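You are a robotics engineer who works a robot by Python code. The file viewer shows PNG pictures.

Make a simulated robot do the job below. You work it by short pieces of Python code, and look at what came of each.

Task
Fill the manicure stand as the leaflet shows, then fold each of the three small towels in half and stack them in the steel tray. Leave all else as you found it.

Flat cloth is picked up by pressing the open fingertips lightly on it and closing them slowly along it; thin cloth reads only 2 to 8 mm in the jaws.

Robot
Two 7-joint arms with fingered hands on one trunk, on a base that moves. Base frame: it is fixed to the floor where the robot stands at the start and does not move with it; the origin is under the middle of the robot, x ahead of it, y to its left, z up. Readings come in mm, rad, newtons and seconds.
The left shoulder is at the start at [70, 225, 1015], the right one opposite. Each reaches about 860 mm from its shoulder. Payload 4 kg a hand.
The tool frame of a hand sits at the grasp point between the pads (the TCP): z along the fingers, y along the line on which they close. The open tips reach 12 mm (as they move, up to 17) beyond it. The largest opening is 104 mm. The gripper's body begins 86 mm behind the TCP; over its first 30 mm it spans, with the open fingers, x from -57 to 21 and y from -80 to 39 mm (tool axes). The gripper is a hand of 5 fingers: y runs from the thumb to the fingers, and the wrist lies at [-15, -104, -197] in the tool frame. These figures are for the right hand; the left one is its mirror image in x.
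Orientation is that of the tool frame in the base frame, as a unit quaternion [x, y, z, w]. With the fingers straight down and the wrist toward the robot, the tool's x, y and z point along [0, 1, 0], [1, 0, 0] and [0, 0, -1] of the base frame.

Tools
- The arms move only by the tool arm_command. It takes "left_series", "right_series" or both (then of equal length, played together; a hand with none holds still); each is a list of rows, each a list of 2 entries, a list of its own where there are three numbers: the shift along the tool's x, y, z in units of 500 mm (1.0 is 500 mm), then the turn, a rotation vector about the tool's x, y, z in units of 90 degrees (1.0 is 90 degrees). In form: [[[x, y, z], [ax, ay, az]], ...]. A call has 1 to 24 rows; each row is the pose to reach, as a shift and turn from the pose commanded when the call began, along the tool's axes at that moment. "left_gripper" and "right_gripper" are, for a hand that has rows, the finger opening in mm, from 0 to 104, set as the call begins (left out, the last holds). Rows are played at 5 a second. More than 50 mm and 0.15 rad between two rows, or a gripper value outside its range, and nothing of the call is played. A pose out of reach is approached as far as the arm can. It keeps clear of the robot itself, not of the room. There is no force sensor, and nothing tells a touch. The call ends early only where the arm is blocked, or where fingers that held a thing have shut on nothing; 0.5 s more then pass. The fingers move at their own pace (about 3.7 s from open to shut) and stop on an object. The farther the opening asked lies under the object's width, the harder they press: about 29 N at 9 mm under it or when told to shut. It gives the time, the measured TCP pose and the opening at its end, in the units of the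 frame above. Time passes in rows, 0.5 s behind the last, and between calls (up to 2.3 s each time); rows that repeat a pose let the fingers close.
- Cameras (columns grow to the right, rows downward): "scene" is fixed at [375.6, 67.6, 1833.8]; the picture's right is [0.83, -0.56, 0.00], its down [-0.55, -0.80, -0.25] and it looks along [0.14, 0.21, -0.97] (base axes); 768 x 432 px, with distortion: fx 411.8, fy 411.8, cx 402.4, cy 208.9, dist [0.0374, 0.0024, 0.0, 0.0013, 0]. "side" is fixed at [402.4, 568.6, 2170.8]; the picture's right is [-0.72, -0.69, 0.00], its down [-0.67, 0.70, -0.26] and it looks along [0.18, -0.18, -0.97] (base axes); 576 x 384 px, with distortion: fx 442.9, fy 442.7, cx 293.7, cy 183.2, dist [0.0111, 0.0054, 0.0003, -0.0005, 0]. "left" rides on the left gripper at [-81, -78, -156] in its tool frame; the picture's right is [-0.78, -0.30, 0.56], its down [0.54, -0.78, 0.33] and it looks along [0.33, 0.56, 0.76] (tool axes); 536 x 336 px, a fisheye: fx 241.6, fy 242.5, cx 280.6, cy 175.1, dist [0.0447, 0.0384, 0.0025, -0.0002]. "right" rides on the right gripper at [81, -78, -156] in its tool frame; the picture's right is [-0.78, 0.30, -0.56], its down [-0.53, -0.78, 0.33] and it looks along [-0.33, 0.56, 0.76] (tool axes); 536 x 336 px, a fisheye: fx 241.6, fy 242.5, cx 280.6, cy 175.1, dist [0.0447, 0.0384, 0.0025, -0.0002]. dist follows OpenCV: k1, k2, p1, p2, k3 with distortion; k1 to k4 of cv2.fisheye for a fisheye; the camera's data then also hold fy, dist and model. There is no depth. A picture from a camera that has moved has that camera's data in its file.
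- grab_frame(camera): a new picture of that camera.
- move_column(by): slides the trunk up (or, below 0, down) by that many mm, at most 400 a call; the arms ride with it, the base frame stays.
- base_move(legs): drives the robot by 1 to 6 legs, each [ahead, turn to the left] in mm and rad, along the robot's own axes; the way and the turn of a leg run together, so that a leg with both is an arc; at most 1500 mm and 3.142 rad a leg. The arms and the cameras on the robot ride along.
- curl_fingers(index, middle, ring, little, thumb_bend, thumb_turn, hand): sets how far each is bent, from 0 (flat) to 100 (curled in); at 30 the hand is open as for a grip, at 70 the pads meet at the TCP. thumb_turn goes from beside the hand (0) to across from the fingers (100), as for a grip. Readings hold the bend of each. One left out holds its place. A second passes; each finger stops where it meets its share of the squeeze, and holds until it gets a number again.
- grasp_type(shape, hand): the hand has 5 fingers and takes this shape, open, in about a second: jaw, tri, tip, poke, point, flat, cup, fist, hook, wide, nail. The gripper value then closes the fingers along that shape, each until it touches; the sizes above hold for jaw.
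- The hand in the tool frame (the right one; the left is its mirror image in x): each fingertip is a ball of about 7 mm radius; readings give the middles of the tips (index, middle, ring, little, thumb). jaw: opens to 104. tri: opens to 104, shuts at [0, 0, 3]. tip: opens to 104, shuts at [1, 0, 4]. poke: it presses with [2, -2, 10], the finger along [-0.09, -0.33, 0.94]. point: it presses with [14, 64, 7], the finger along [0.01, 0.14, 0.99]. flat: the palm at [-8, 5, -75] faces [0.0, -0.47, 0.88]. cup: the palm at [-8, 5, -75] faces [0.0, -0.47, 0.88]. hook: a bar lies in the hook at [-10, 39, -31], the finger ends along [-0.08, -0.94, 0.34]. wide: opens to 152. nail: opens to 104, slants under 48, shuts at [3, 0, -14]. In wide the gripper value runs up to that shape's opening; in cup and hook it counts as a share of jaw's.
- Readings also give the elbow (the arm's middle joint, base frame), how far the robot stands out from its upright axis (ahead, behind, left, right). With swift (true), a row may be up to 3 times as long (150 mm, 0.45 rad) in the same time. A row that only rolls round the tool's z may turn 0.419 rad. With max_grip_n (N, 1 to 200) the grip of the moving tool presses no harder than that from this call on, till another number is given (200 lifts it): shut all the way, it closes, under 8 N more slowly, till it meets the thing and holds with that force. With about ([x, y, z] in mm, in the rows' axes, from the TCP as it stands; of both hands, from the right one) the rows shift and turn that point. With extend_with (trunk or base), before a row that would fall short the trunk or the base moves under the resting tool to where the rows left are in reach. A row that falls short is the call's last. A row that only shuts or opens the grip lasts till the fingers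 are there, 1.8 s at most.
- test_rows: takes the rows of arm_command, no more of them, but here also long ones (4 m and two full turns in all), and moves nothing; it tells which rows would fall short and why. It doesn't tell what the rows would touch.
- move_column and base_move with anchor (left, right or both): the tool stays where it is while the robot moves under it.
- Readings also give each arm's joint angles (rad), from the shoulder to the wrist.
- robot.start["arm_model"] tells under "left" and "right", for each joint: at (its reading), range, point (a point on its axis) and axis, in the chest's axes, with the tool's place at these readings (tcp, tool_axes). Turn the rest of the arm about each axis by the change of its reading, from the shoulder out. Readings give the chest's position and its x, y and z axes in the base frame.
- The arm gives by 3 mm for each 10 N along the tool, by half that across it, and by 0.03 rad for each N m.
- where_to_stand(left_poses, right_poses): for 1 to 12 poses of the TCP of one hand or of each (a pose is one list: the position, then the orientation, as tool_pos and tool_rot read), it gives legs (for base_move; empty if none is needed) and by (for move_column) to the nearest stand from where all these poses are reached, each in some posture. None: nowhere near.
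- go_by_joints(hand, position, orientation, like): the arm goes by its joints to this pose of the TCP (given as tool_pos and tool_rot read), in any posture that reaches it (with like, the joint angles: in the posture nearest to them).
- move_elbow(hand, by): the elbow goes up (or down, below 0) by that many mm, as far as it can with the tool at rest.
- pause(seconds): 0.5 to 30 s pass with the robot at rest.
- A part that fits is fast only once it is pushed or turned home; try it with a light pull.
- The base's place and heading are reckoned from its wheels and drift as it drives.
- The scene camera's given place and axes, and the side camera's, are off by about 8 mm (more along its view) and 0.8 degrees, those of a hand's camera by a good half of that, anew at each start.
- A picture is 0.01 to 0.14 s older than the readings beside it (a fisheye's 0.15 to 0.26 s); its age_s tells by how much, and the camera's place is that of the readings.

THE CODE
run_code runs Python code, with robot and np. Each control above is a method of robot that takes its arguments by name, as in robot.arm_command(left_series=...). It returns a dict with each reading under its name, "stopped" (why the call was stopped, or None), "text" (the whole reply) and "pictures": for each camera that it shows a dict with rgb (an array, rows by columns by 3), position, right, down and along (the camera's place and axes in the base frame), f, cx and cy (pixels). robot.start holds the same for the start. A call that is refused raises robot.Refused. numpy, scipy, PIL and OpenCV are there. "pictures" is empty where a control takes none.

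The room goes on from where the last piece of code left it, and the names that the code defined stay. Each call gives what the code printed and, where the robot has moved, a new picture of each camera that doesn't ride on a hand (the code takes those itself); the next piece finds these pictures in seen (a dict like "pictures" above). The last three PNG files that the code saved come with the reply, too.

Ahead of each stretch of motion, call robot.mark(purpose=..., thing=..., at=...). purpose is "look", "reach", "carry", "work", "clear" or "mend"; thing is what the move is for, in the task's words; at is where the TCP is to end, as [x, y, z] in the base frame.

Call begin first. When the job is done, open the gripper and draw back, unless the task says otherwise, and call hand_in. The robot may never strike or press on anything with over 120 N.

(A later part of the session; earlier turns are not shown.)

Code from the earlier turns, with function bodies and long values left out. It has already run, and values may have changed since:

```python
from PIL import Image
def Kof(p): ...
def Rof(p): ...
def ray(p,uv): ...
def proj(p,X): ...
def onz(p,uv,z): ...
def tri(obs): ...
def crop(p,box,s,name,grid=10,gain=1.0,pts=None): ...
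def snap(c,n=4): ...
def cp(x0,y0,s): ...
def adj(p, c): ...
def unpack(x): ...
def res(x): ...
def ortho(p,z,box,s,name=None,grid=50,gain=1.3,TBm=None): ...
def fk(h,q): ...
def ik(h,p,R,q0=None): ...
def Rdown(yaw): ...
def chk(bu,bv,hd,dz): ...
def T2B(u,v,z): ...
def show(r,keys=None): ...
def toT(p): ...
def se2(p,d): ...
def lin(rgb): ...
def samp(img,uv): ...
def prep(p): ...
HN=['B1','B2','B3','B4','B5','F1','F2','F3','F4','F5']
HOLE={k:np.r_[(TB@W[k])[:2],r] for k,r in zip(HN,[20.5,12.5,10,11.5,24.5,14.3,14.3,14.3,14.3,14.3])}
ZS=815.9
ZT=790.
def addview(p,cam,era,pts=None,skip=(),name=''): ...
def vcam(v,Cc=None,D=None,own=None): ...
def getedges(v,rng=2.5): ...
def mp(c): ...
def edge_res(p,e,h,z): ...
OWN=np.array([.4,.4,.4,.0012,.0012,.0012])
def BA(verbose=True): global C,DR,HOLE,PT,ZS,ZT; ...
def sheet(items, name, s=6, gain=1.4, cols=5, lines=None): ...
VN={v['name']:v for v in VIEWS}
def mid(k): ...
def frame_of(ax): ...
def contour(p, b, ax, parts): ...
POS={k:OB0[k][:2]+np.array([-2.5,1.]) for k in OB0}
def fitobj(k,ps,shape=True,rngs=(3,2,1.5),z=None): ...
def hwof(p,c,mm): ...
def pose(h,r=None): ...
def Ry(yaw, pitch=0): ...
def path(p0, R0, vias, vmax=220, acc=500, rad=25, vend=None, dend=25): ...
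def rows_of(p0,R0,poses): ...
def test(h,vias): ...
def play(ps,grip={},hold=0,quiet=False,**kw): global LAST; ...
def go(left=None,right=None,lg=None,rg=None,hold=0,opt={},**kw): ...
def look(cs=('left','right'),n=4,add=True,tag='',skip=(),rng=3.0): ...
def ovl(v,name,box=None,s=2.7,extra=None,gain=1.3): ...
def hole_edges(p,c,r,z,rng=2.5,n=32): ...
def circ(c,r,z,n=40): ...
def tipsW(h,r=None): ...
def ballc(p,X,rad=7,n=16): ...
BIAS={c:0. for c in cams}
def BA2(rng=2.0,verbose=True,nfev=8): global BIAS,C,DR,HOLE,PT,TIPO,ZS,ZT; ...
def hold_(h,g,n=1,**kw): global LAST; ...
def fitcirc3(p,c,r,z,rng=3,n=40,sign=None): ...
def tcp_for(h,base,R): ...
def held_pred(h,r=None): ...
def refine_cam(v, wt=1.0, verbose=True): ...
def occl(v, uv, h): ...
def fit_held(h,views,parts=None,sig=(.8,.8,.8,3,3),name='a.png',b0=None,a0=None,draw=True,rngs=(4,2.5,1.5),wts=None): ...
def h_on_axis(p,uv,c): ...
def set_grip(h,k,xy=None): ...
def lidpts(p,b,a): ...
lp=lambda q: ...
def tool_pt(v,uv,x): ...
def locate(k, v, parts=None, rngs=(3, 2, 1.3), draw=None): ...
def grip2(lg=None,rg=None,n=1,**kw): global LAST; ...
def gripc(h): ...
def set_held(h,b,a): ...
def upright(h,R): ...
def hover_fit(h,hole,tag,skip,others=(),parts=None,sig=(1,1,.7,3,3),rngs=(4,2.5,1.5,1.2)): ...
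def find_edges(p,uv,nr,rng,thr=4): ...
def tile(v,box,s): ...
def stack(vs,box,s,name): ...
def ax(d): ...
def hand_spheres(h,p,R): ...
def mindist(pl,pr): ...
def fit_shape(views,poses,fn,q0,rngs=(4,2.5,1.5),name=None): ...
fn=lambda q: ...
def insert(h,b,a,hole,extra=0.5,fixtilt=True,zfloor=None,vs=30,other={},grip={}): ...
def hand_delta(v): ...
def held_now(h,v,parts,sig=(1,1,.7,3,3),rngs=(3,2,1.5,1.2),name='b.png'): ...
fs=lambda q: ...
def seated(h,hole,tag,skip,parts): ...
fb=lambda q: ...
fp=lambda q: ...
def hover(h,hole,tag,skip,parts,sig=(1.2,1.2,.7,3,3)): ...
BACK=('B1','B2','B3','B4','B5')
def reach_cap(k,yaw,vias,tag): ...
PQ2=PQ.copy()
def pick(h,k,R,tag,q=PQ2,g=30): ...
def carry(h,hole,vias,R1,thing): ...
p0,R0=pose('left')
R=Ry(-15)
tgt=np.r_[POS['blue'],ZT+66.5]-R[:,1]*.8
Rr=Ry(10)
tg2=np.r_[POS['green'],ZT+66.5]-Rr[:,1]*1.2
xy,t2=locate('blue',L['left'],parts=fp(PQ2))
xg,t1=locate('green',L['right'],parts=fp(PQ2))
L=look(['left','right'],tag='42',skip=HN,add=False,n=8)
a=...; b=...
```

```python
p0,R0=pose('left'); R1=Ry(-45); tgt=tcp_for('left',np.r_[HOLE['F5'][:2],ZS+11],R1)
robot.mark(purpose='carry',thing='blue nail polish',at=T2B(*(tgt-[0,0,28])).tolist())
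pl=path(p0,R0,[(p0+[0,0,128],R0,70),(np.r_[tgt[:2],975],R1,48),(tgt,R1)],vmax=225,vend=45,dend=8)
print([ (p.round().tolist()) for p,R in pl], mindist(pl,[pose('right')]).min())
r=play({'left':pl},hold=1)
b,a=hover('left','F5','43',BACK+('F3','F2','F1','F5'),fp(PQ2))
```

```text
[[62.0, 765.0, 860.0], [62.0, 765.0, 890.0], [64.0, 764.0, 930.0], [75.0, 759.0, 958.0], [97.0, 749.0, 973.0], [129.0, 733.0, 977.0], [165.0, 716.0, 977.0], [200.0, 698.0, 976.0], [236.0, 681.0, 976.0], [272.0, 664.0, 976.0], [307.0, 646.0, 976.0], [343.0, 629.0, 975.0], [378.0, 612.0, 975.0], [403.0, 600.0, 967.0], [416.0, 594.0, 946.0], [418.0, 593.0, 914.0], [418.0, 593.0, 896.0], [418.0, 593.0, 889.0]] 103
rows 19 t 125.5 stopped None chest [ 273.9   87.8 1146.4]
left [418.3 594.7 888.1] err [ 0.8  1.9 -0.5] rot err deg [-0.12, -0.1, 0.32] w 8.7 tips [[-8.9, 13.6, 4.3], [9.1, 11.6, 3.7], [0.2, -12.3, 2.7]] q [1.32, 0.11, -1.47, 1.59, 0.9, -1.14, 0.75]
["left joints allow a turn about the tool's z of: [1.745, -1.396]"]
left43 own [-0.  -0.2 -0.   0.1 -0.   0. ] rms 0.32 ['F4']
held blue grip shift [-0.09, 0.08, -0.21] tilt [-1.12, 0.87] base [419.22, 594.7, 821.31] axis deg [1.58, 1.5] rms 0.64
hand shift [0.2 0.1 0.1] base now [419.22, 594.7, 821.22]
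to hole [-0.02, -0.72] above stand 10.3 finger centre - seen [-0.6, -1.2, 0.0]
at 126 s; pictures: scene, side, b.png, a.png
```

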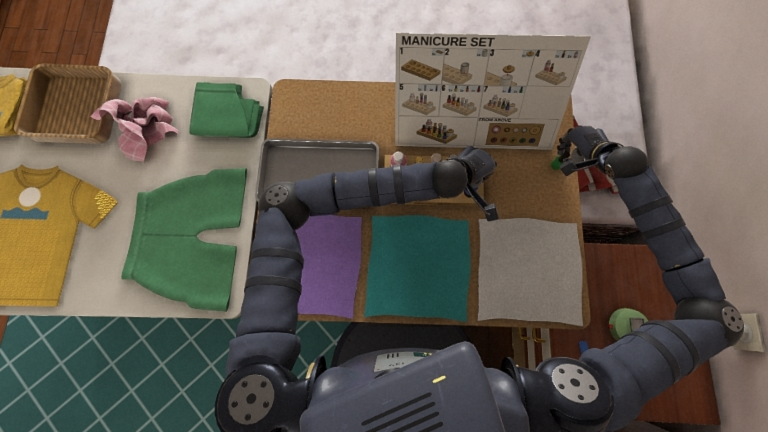

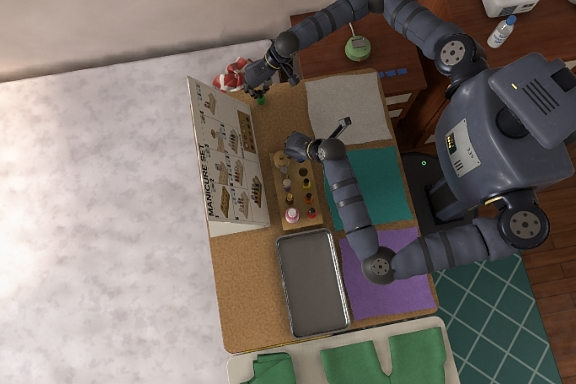

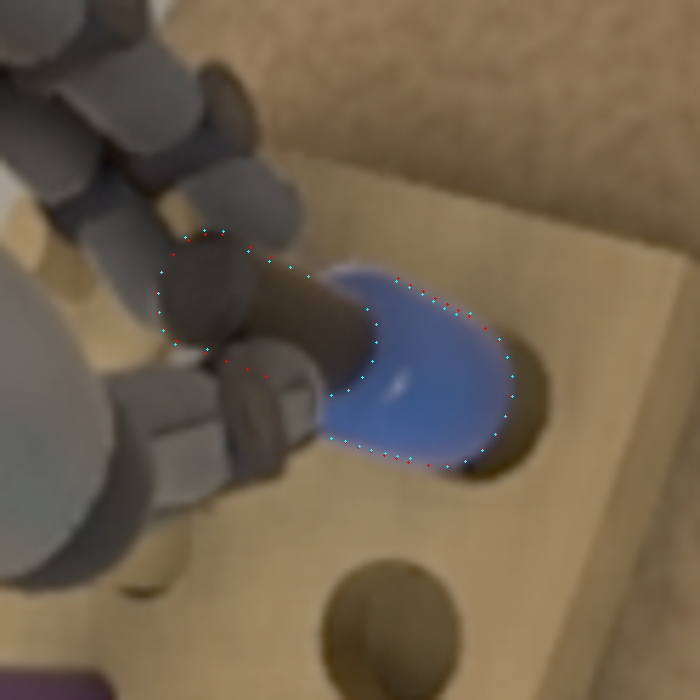

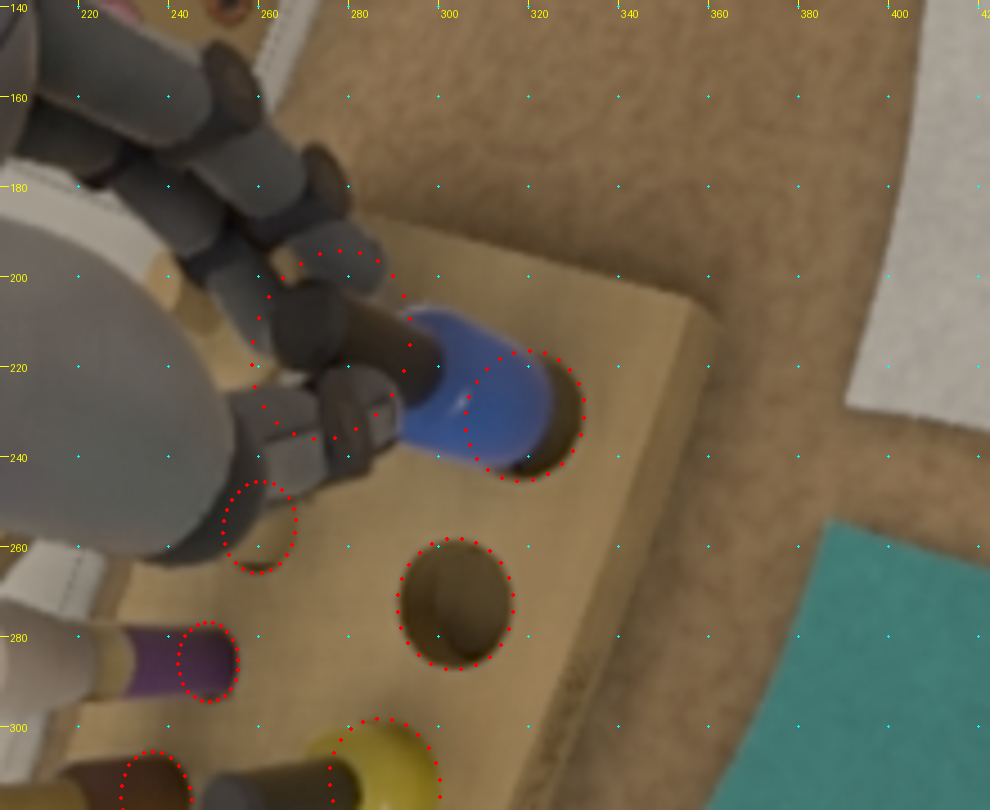

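```python
r=insert('left',b+[0,.2,0],a,HOLE['F5'])
L=seated('left','F5','44',BACK+('F3','F2','F1','F5'),fp(PQ2))
```

```text
rows 6 t 127.1 stopped None chest [ 274.    87.6 1146.5]
left [416.8 591.8 861.2] err [ 0.3 -0.2  0.8] rot err deg [0.11, 0.07, 0.01] w 7.1 tips [[-8.5, 13.3, 4.3], [9.1, 11.6, 3.7], [1.0, -12.4, 3.9]] q [1.26, 0.13, -1.5, 1.62, 0.8, -1.09, 0.78]
["left joints allow a turn about the tool's z of: [1.92, -1.396]"]
left44 own [-0.7  0.2  0.3 -0.1 -0.3  0.2] rms 0.28 ['F4']
held blue grip shift [-0.54, -0.39, 0.09] tilt [-1.55, -1.0] base [419.57, 592.55, 794.65] axis deg [-0.9, 1.4] rms 0.62
hand shift [-0.4  0.7  0.1] base now [419.57, 592.55, 794.52]
base over floor 0.4 off hole [ 0.4 -1.4]
at 127 s; pictures: scene, side, b.png
```

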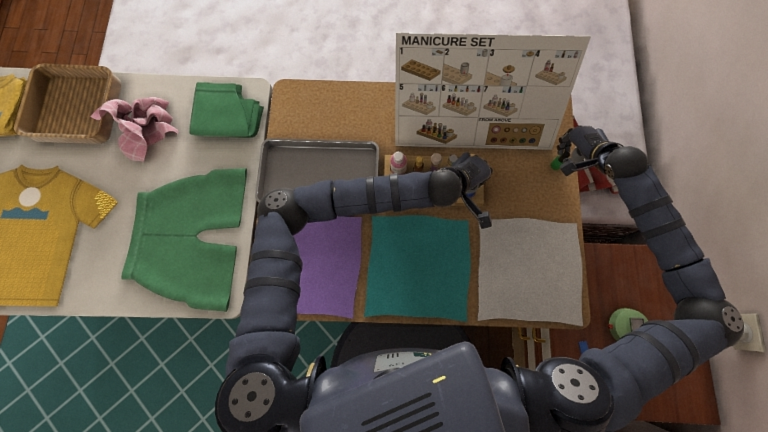

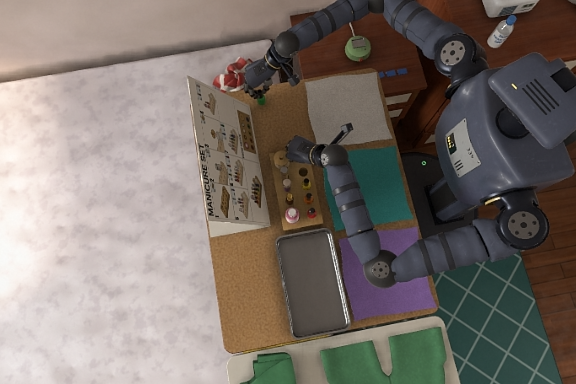

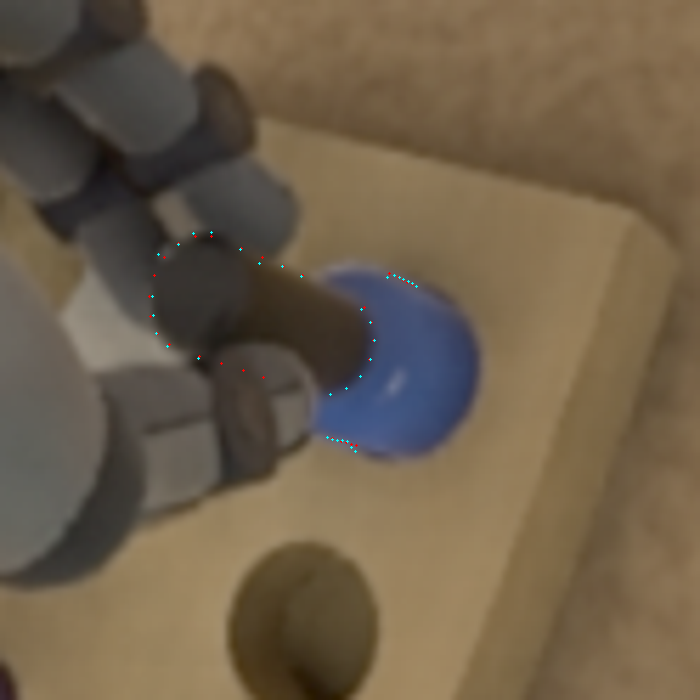

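```python
I3=np.eye(3)
ortho(vcam(VN['scene1']),ZT+3,(-140,250,720,560),1.7,'a.png',grid=50,TBm=I3)
ortho(vcam(VN['right25']),ZT+3,(250,350,700,560),3.2,'b.png',grid=50,TBm=I3)
sheet([(vcam(VN['left1']),np.array([30,632,800.]),100),(vcam(VN['right1']),np.array([130,632,800.]),60),(vcam(VN['scene1']),np.array([30,632,800.]),70),(vcam(VN['side1']),np.array([30,632,800.]),70)],'c.png',s=750,cols=2)
```

```text
at 127 s; pictures: a.png, b.png, c.png
```

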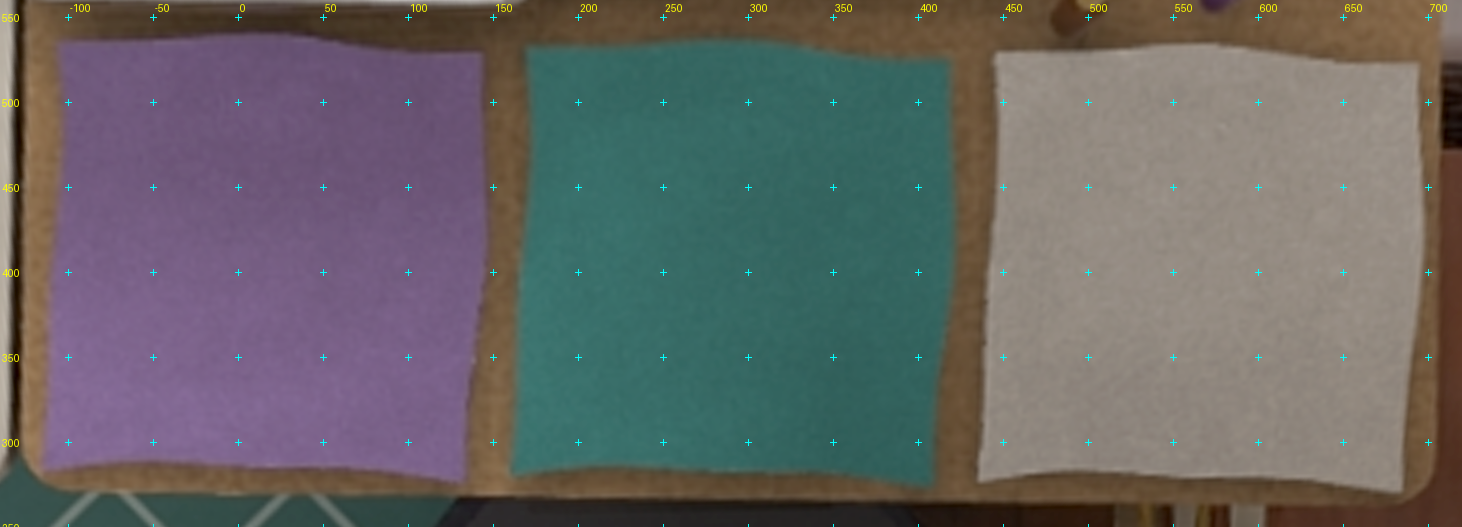

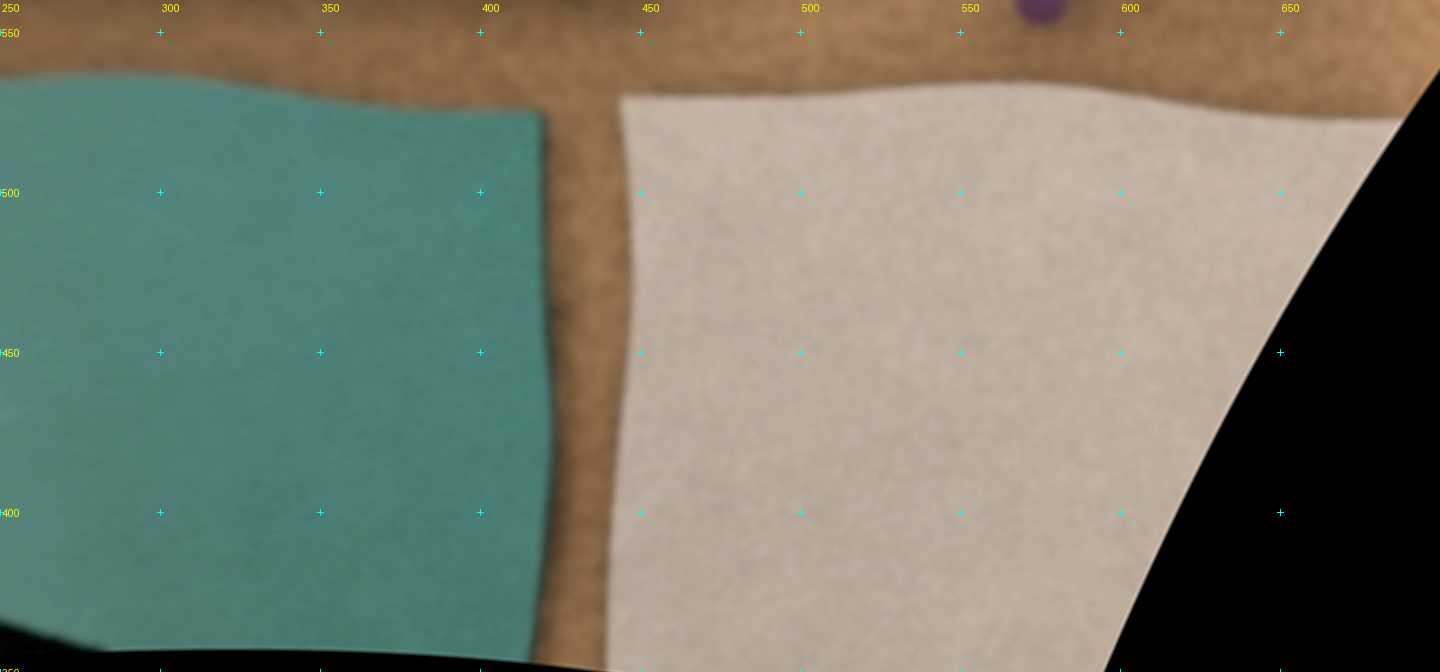

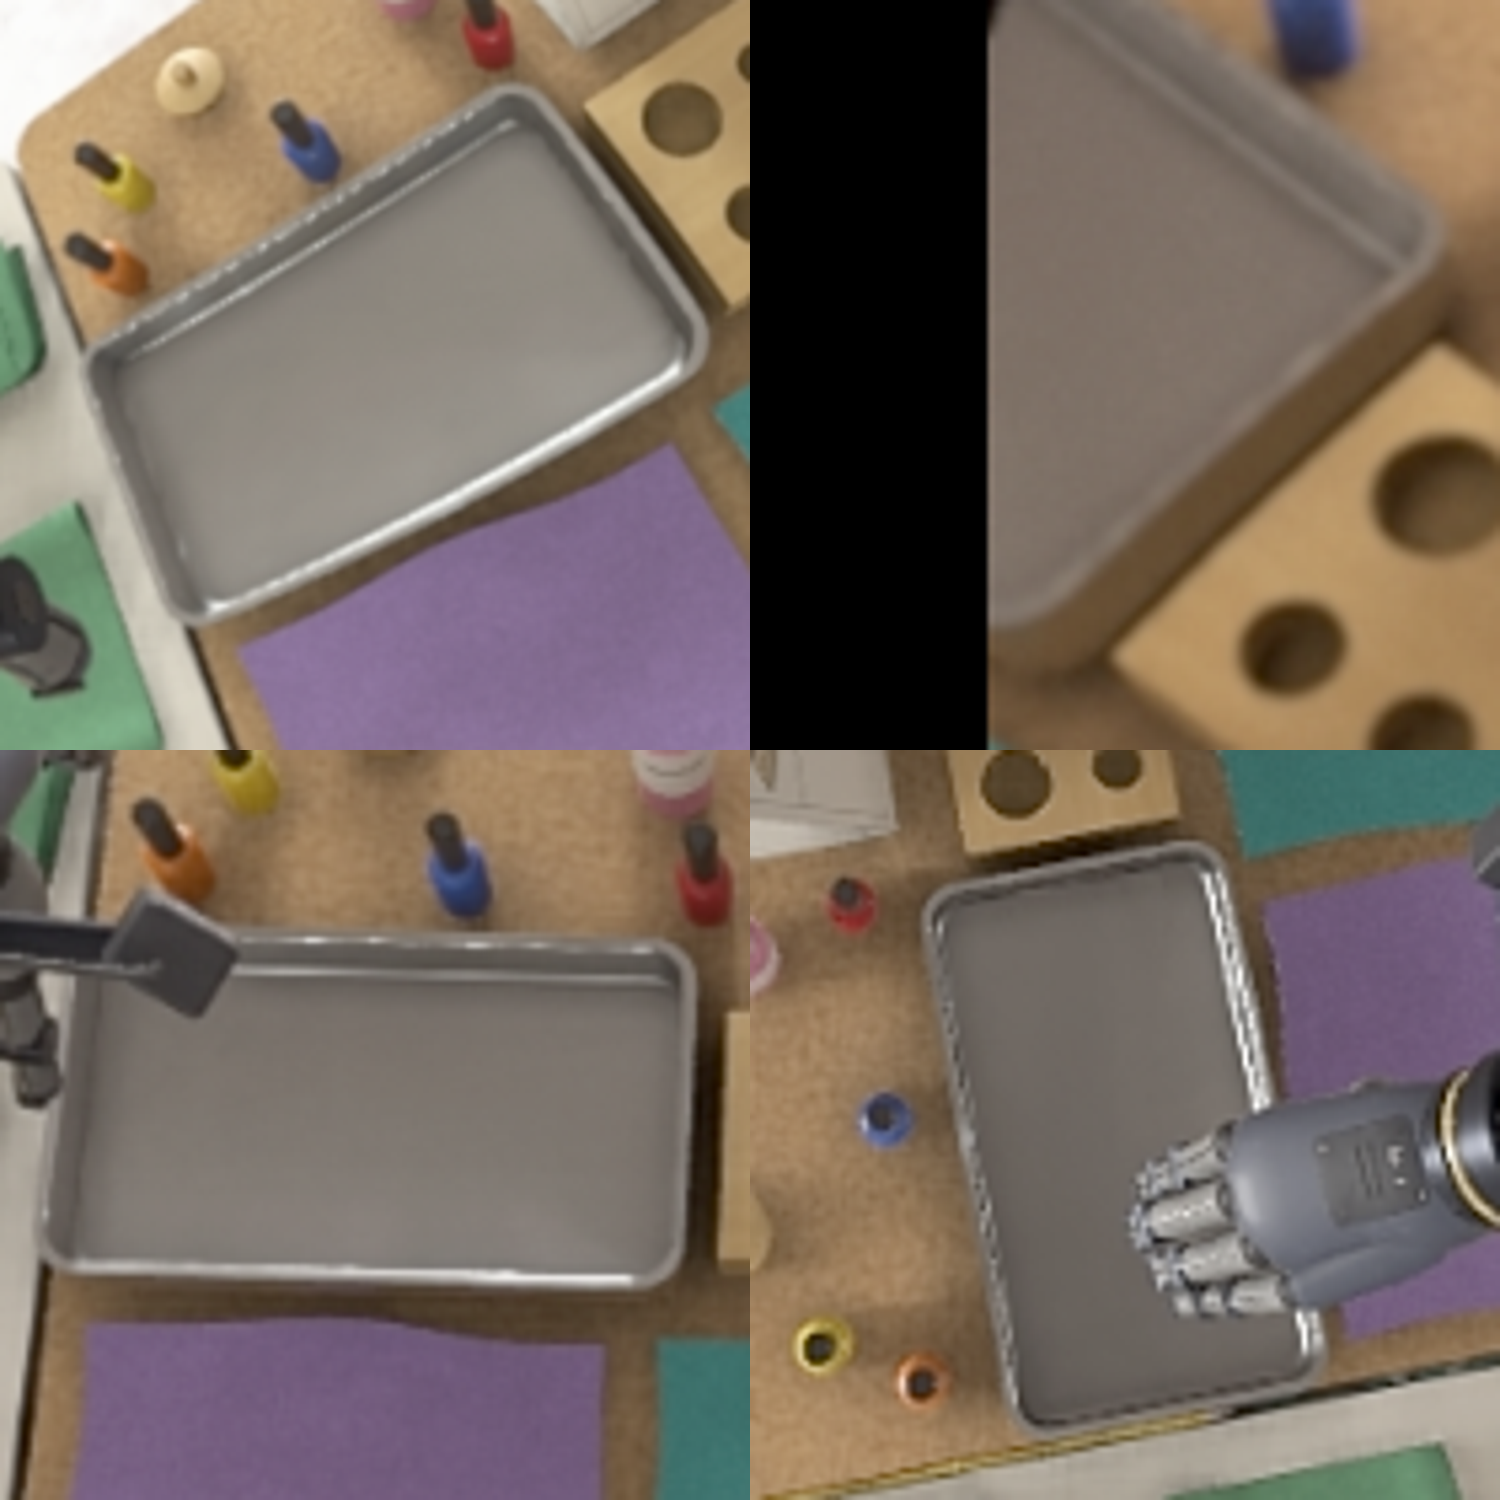

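```python
Lf=look(['scene','side'],tag='44',n=6)
ims=[]
for n_ in ('scene1','side1','left1'):
    ims.append(ortho(vcam(VN[n_]),ZT+35,(-140,530,210,740),2.1,grid=50,TBm=I3))
for n_ in ('scene1','side1','left1'):
    ims.append(ortho(vcam(VN[n_]),ZT+2,(-140,530,210,750),2.1,grid=50,TBm=I3))
out=Image.new('RGB',(2*740,3*465))
for i,im in enumerate(ims): out.paste(im,((i//3)*740,(i%3)*465))
out.save('a.png')
for yw in (12,25):
    print(yw,test('left',[((-82,410,900),Ry(-yw)),((-82,410,793),Ry(-yw)),((-72,690,820),Ry(-yw)),((190,406,900),Ry(-yw)),((190,406,793),Ry(-yw)),((465,403,900),Ry(-yw)),((465,403,793),Ry(-yw))]).split('\nleft fingertips')[0])
    print(yw,test('right',[((398,403,900),Ry(yw)),((398,403,793),Ry(yw)),((672,400,900),Ry(yw)),((672,400,793),Ry(yw)),((122,406,900),Ry(yw)),((122,406,793),Ry(yw)),((132,690,820),Ry(yw))]).split('\nright fingertips')[0])
```

```text
12 left hand would fall short: row 1, 2, 4, 5 (row 1: joint 4 at its end (1 is at the shoulder); short by 186.0 mm and 0.209 rad; another posture of the arm reaches the last pose; with extend_with the robot looks for a place from which the rows are in reach)
12 right hand would fall short: row 1, 2, 3, 4, 5, 6, 7 (row 1: joint 4 at its end (1 is at the shoulder); short by 115.0 mm and 0.017 rad; the last pose is in reach with the trunk moved by 100.0 mm; with extend_with the robot looks for a place from which the rows are in reach)
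25 left hand would fall short: row 1, 4, 5 (row 1: joint 4 at its end (1 is at the shoulder); short by 145.0 mm and 0.105 rad; another posture of the arm reaches the last pose; with extend_with the robot looks for a place from which the rows are in reach)
25 right hand would fall short: row 1, 2, 3, 5, 6, 7 (row 1: joint 4 at its end (1 is at the shoulder); short by 105.0 mm and 0.07 rad; the last pose is in reach with the trunk moved by -50.0 mm; with extend_with the robot looks for a place from which the rows are in reach)
at 127 s; pictures: scene, side, a.png
```

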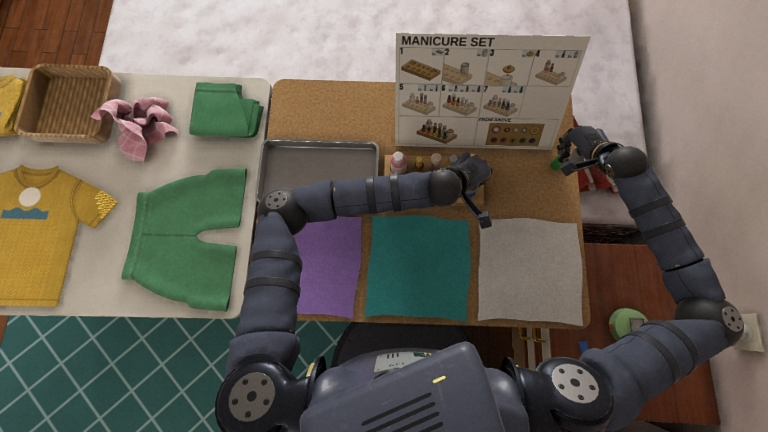

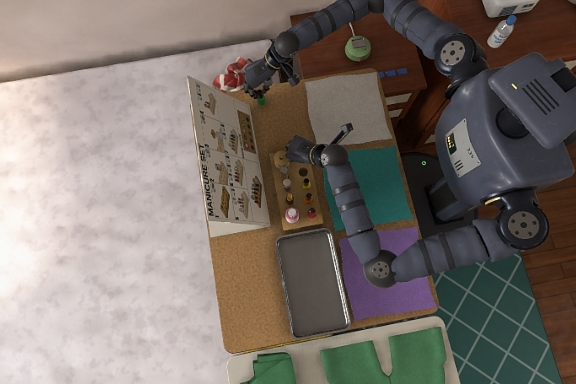

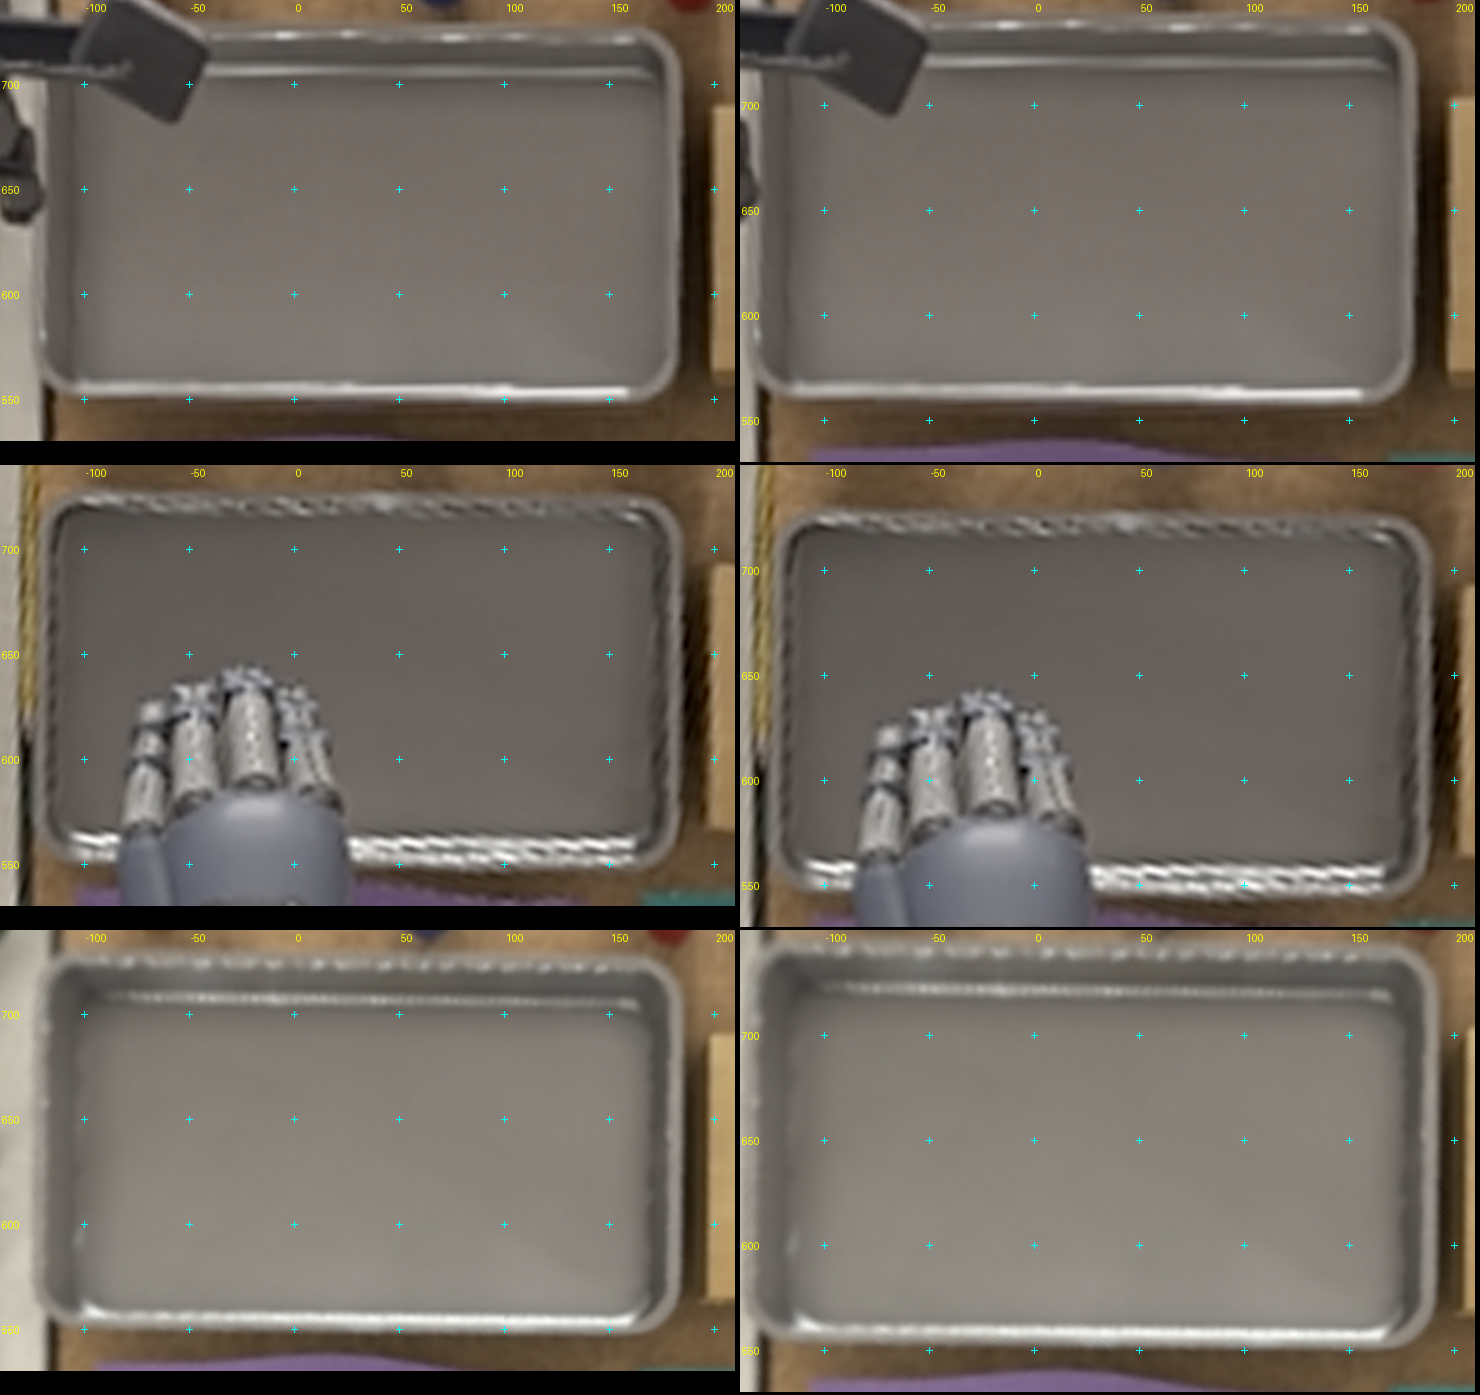

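```python
robot.mark(purpose='clear',thing='blue nail polish',at=T2B(-78,498,915).tolist())
r=grip2(lg=22)
p0,R0=pose('left'); pl=path(p0,R0,[(p0+[0,-3,66],R0,26),((200,555,930),Ry(-30),80),((-78,498,915),Ry(-15))],vmax=230)
p0,R0=pose('right'); R1=Ry(45); tgt=tcp_for('right',np.r_[HOLE['F4'][:2],ZS+11],R1)
pr=[(p0,R0)]*2+path(p0,R0,[(p0+[0,0,112],R0,60),(np.r_[tgt[:2],962],R1,30),(tgt,R1)],vmax=210,vend=45,dend=8)
print(len(pl),len(pr),mindist(pl,pr),[p.round().tolist() for p,R in pr]); assert mindist(pl,pr).min()>25
print(robot.test_rows(left_series=rows_of(*pose('left'),pl))['text'].split('\n')[0])
robot.mark(purpose='carry',thing='green nail polish',at=T2B(*(tgt-[0,0,28])).tolist())
r=play({'left':pl,'right':pr},hold=1)
b,a=hover('right','F4','45',tuple(HN),fp(PQ2))
```

```text
grip t 128.6 None left [416.6 591.8 860.6] w 23.9 tips [[-9.8, 17.8, 3.7], [9.3, 18.1, 3.1], [-1.4, -20.4, 2.8]]
16 18 [115 107 114 142 188 221 233 239 248 258 269 281 294 311 328 336 336 337] [[655.0, 680.0, 849.0], [655.0, 680.0, 849.0], [655.0, 680.0, 860.0], [655.0, 680.0, 892.0], [651.0, 679.0, 929.0], [636.0, 675.0, 952.0], [610.0, 666.0, 961.0], [578.0, 656.0, 961.0], [545.0, 646.0, 961.0], [512.0, 636.0, 961.0], [479.0, 625.0, 961.0], [446.0, 615.0, 962.0], [414.0, 605.0, 962.0], [387.0, 597.0, 960.0], [376.0, 593.0, 945.0], [374.0, 593.0, 915.0], [374.0, 593.0, 896.0], [374.0, 593.0, 888.0]]
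every row is in reach
rows 19 t 133.6 stopped None chest [ 273.2   87.6 1145.8]
left [-78.2 499.2 913.7] err [-0.2  1.2 -1.3] rot err deg [0.18, 0.27, 0.09] w 23.9 tips [[-9.8, 17.8, 3.7], [9.3, 18.1, 3.1], [-1.4, -20.4, 2.8]] q [1.15, 1.67, -1.31, 2.3, 1.19, -0.83, 0.51]
right [374.1 591.1 887.1] err [-0.1 -1.6 -1.1] rot err deg [-0.03, -0.32, 0.14] w 11.8 tips [[8.9, 11.1, 3.1], [-9.6, 12.2, 3.6], [0.5, -13.9, 3.4]] q [0.98, 0.79, -1.04, 2.02, 1.04, -1.21, 0.31]
["left joints allow a turn about the tool's z of: [3.665, -2.094]", "right joints allow a turn about the tool's z of: [2.443, -3.316]"]
held green grip shift [0.41, 0.5, 0.19] tilt [-2.81, -1.52] base [375.47, 590.27, 821.07] axis deg [-0.92, 3.25] rms 0.72
hand shift [0. 0. 0.] base now [375.47, 590.27, 821.07]
to hole [-2.37, 4.19] above stand 10.2 finger centre - seen [-0.0, -1.6, 0.1]
at 134 s; pictures: scene, side, b.png, a.png
```

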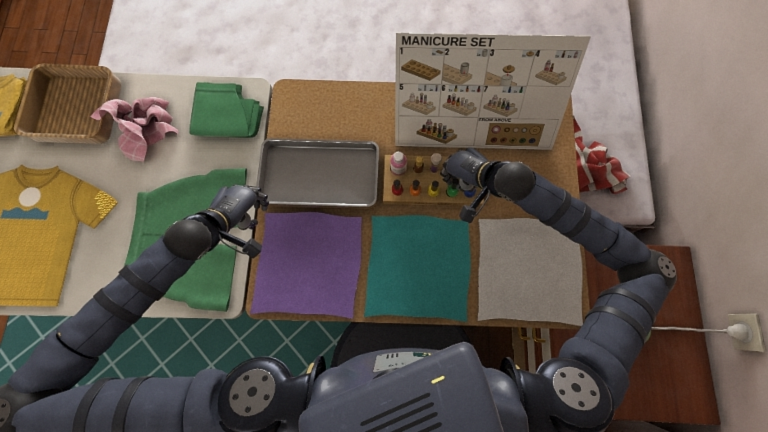

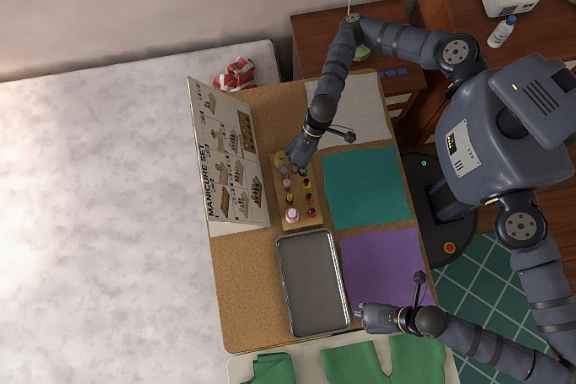

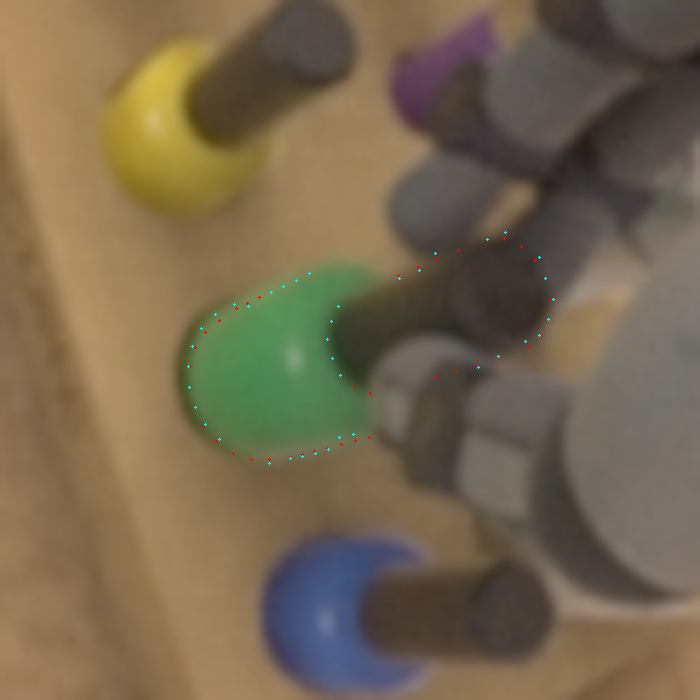

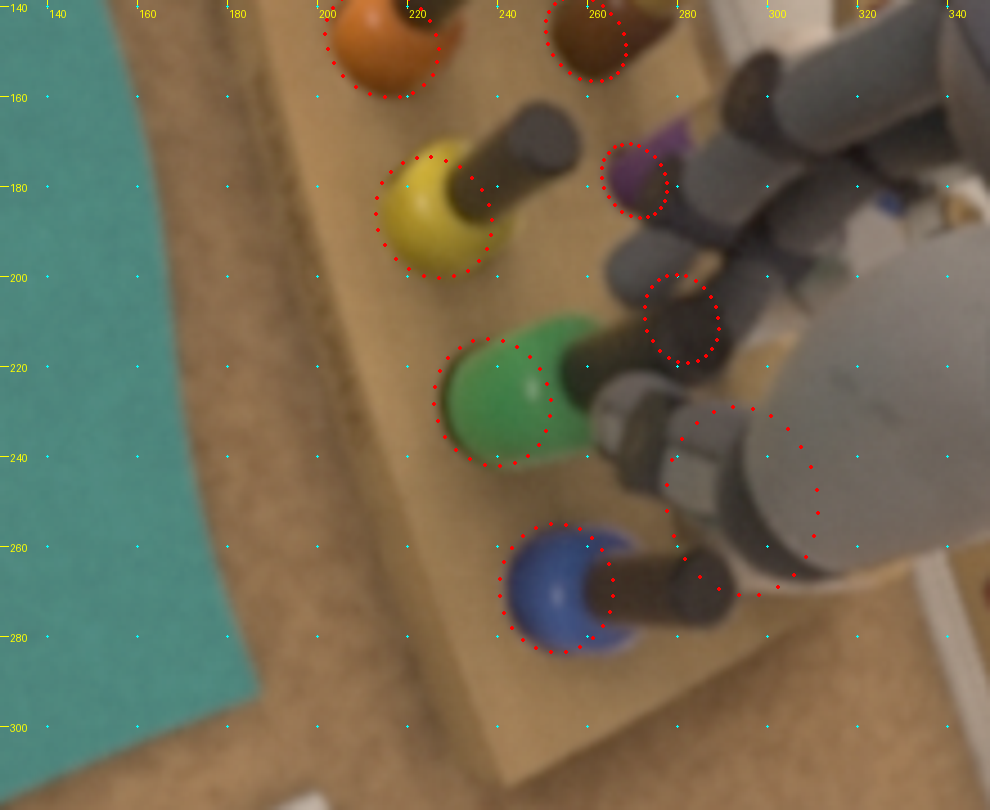

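```python
print(b,a,HOLE,HN)
print(pose('right'),pose('left'))
```

```text
[375.5 590.3 821.1] [-0.   0.1  1. ] {'B1': array([235.7, 656.1,  21. ]), 'B2': array([287.5, 655.6,  12.9]), 'B3': array([329.6, 655.1,  10.5]), 'B4': array([368.7, 654.6,  12. ]), 'B5': array([419.9, 654.1,  25.1]), 'F1': array([234.9, 596. ,  15. ]), 'F2': array([281. , 595.5,  15. ]), 'F3': array([327., 595.,  15.]), 'F4': array([373.1, 594.5,  15. ]), 'F5': array([419.2, 594. ,  15.1])} ['B1', 'B2', 'B3', 'B4', 'B5', 'F1', 'F2', 'F3', 'F4', 'F5']
(array([374.1, 591.1, 887.1]), array([[-0.7, -0.7,  0. ],
       [-0.7,  0.7, -0. ],
       [-0. , -0. , -1. ]])) (array([-78.2, 499.2, 913.7]), array([[-1. ,  0.3, -0. ],
       [ 0.3,  1. ,  0. ],
       [ 0. ,  0. , -1. ]]))
at 134 s; pictures: none, as the robot has not moved
```

```python
np.set_printoptions(precision=3,suppress=True)
print(b,a)
v=VN['right45']; ovl(v,'/tmp/a.png')
```

```text
[375.474 590.27  821.075] [-0.016  0.057  0.998]
at 134 s; pictures: a.png
```

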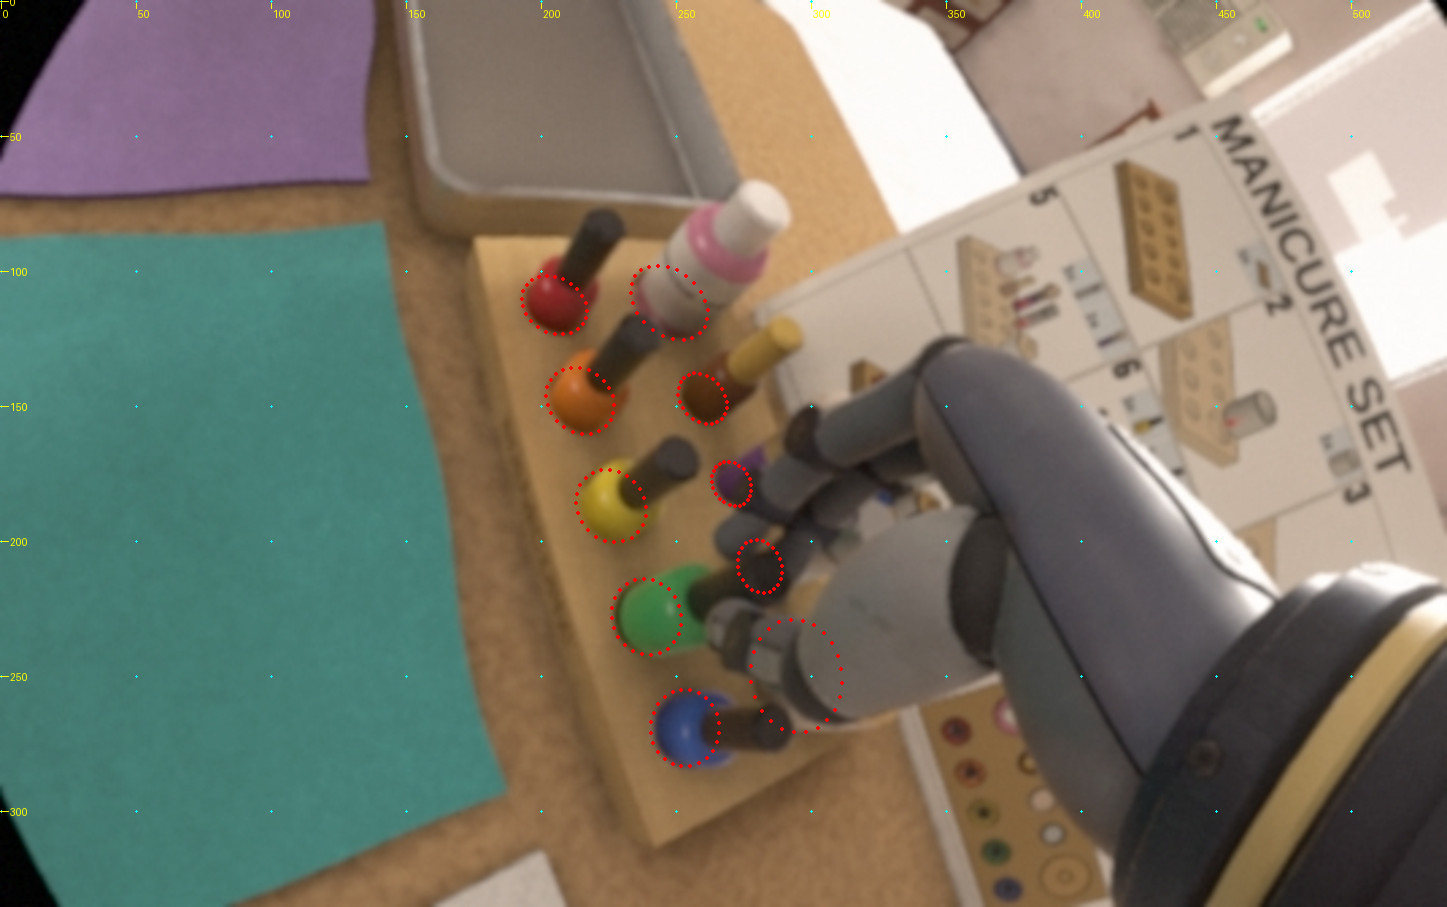

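```python
for k,v in VN.items():
    if v['cam']=='right':
        p=vcam(v); print(k,np.round(p['position'],1),np.round(p['along'],2),'own',np.round(v['own'],4),list(v['edges']))
print(OWN); print(PQ2)
```

```text
right0 [ 438.1   81.4 1107.4] [ 0.67  0.07 -0.74] own [-0.132  0.068  0.127 -0.001 -0.    -0.001] []
right1 [ 451.2  498.4 1237.9] [ 0.32  0.6  -0.73] own [ 0.122 -0.088  0.077  0.001  0.     0.001] ['B1', 'B2', 'B3', 'B4', 'B5', 'F1', 'F2', 'F3', 'F4', 'F5']
right2 [ 448.6  537.8 1041.1] [ 0.18  0.62 -0.76] own [ 0.376 -0.045 -0.306  0.001 -0.     0.   ] ['B1', 'B2', 'B3', 'B4', 'B5', 'F1', 'F2', 'F3', 'F4', 'F5']
right3 [452.  536.1 986. ] [ 0.18  0.62 -0.76] own [-0.527 -0.352 -0.288  0.001 -0.001 -0.   ] ['B1', 'B2', 'B3', 'B4', 'B5', 'F1', 'F2', 'F3', 'F4', 'F5']
right4 [ 567.   565.9 1041.4] [ 0.01  0.64 -0.77] own [-0.011  0.157  0.332 -0.001  0.    -0.   ] ['B2', 'B3', 'B4', 'B5', 'F2', 'F3', 'F4', 'F5']
right5 [568.7 564.5 989.5] [ 0.01  0.65 -0.76] own [ 1.743 -1.335 -1.636  0.001  0.     0.001] ['B4', 'B5', 'F3', 'F4', 'F5']
right6 [568.5 564.3 986.6] [ 0.02  0.65 -0.76] own [-0.119  0.109  0.297 -0.001  0.    -0.   ] ['B4', 'B5', 'F4', 'F5']
right7 [ 390.7  548.7 1022. ] [ 0.02  0.64 -0.77] own [-0.174 -0.016 -0.243 -0.    -0.     0.   ] ['B1', 'B2', 'B3', 'B4', 'F1', 'F2', 'F3', 'F4', 'F5']
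right8 [391.5 547.9 997.8] [ 0.02  0.65 -0.76] own [-1.004  0.092  0.258 -0.    -0.001  0.001] ['B1', 'B2', 'B3', 'B4', 'F1', 'F2', 'F3', 'F4', 'F5']
right9 [ 569.3  505.2 1091.4] [ 0.19  0.62 -0.76] own [0. 0. 0. 0. 0. 0.] ['B1', 'B2', 'B3', 'B4', 'F1', 'F2', 'F3', 'F4', 'F5']
right10 [ 568.9  505.1 1091.5] [ 0.19  0.62 -0.76] own [-0.079 -0.008 -0.263  0.    -0.001  0.   ] ['B1', 'B2', 'B3', 'B4', 'F1', 'F2', 'F3', 'F4', 'F5']
right11 [ 569.   505.3 1091.8] [ 0.19  0.62 -0.76] own [ 0.155 -0.116 -0.368  0.    -0.001 -0.   ] ['B1', 'B2', 'B3', 'F1', 'F2', 'F3', 'F4', 'F5']
right12 [ 568.9  504.8 1091.8] [ 0.19  0.62 -0.76] own [ 0.202  0.084 -0.399 -0.    -0.     0.   ] ['B1', 'B2', 'B3', 'F1', 'F2', 'F3', 'F4', 'F5']
right13 [ 568.7  504.5 1091.6] [ 0.19  0.62 -0.76] own [-0.186 -0.06  -0.335  0.001  0.     0.   ] ['B1', 'B2', 'B3', 'F1', 'F2', 'F3', 'F4', 'F5']
right14 [ 432.1  455.1 1049.7] [ 0.18  0.62 -0.77] own [-0.896 -0.307  0.131 -0.    -0.001  0.   ] ['B1', 'B2', 'B3', 'B4', 'F1', 'F2', 'F3', 'F4', 'F5']
right15 [ 432.8  453.7 1008. ] [ 0.18  0.62 -0.77] own [-1.195 -0.142 -0.313  0.001 -0.002  0.   ] ['B1', 'B2', 'B3', 'B4', 'F1', 'F2', 'F3', 'F4', 'F5']
right16 [ 433.   454.1 1008.2] [ 0.18  0.62 -0.77] own [-0.803 -0.13   0.204  0.    -0.002  0.   ] ['B1', 'B2', 'B3', 'B4', 'F1', 'F2', 'F3', 'F4', 'F5']
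right17 [ 222.2  556.  1037.7] [ 0.21  0.63 -0.74] own [-0.992 -0.323  0.735  0.001 -0.001  0.   ] ['B1', 'B3', 'B4', 'F1', 'F2', 'F3', 'F4']
right18 [ 221.4  558.3 1015.6] [ 0.22  0.62 -0.75] own [-0.938 -0.568  0.561  0.001 -0.002  0.001] ['B1', 'B3', 'B4', 'F1', 'F2', 'F3', 'F4']
right19 [ 603.8  678.4 1055.2] [ 0.33  0.55 -0.76] own [0. 0. 0. 0. 0. 0.] []
right21 [ 603.   676.7 1012.5] [ 0.34  0.55 -0.76] own [0. 0. 0. 0. 0. 0.] []
right22 [ 602.8  676.6 1012.4] [ 0.34  0.55 -0.76] own [0. 0. 0. 0. 0. 0.] []
right23 [ 299.2  555.9 1048.7] [ 0.25  0.63 -0.73] own [ 0.967 -1.605 -2.051  0.001  0.     0.   ] ['B3', 'F1', 'F2', 'F3', 'F4', 'F5']
right24 [ 294.2  563.7 1019.8] [ 0.28  0.61 -0.75] own [-0.644 -0.569  0.065  0.    -0.001 -0.001] ['B3', 'F1', 'F2', 'F3', 'F4', 'F5']
right25 [ 564.8  452.7 1061. ] [-0.09  0.64 -0.76] own [ 0.01  -0.729 -0.986  0.003  0.     0.001] ['B3', 'F1', 'F2', 'F3', 'F4', 'F5']
right26 [ 565.9  451.4 1003.5] [-0.1   0.64 -0.77] own [ 0.001  0.179 -0.87   0.001  0.001  0.002] ['B3', 'F2', 'F3', 'F4', 'F5']
right27 [ 565.7  451.1 1002.9] [-0.1   0.64 -0.77] own [-0.582  0.293 -0.28  -0.001  0.     0.001] ['B3', 'F2', 'F3', 'F4', 'F5']
right28 [ 315.3  543.5 1040.2] [-0.1   0.64 -0.76] own [ 0.245 -0.921 -0.529  0.001 -0.     0.001] ['F1', 'F2', 'F3', 'F4']
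right29 [ 318.9  542.5 1014. ] [-0.1   0.64 -0.76] own [-0.722 -0.444 -0.201  0.    -0.002  0.001] ['F1', 'F2', 'F3', 'F4']
right40 [ 589.8  591.2 1042.5] [ 0.24  0.6  -0.76] own [0. 0. 0. 0. 0. 0.] []
right41 [ 591.9  590.9 1005.6] [ 0.23  0.6  -0.77] own [0. 0. 0. 0. 0. 0.] []
right42 [ 591.8  590.3 1005.6] [ 0.23  0.6  -0.77] own [0. 0. 0. 0. 0. 0.] []
right45 [ 373.   481.1 1043.5] [-0.15  0.63 -0.77] own [0. 0. 0. 0. 0. 0.] []
[0.4   0.4   0.4   0.001 0.001 0.001]
[13.7    7.9   39.449 72.875  7.842]
at 134 s; pictures: none, as the robot has not moved
```

```python
L=look(['right'],n=12,add=False,tag='46'); v=L['right']
box=(150,480,500,720)
ims=[ortho(vcam(VN[k]),ZS,box,2.2,None,50,1.3,TBm=I3) for k in ('right46','right16','right14','right27')]
W,H=ims[0].size; S=Image.new('RGB',(2*W,2*H))
for i,im in enumerate(ims): S.paste(im,((i%2)*W,(i//2)*H))
S.save('/tmp/a.png')
print(BIAS)
```

```text
{'scene': np.float64(-0.11986818342519265), 'side': np.float64(-0.11470245365429961), 'left': np.float64(-0.22321136109860334), 'right': np.float64(-0.455362880515984)}
at 134 s; pictures: a.png
```

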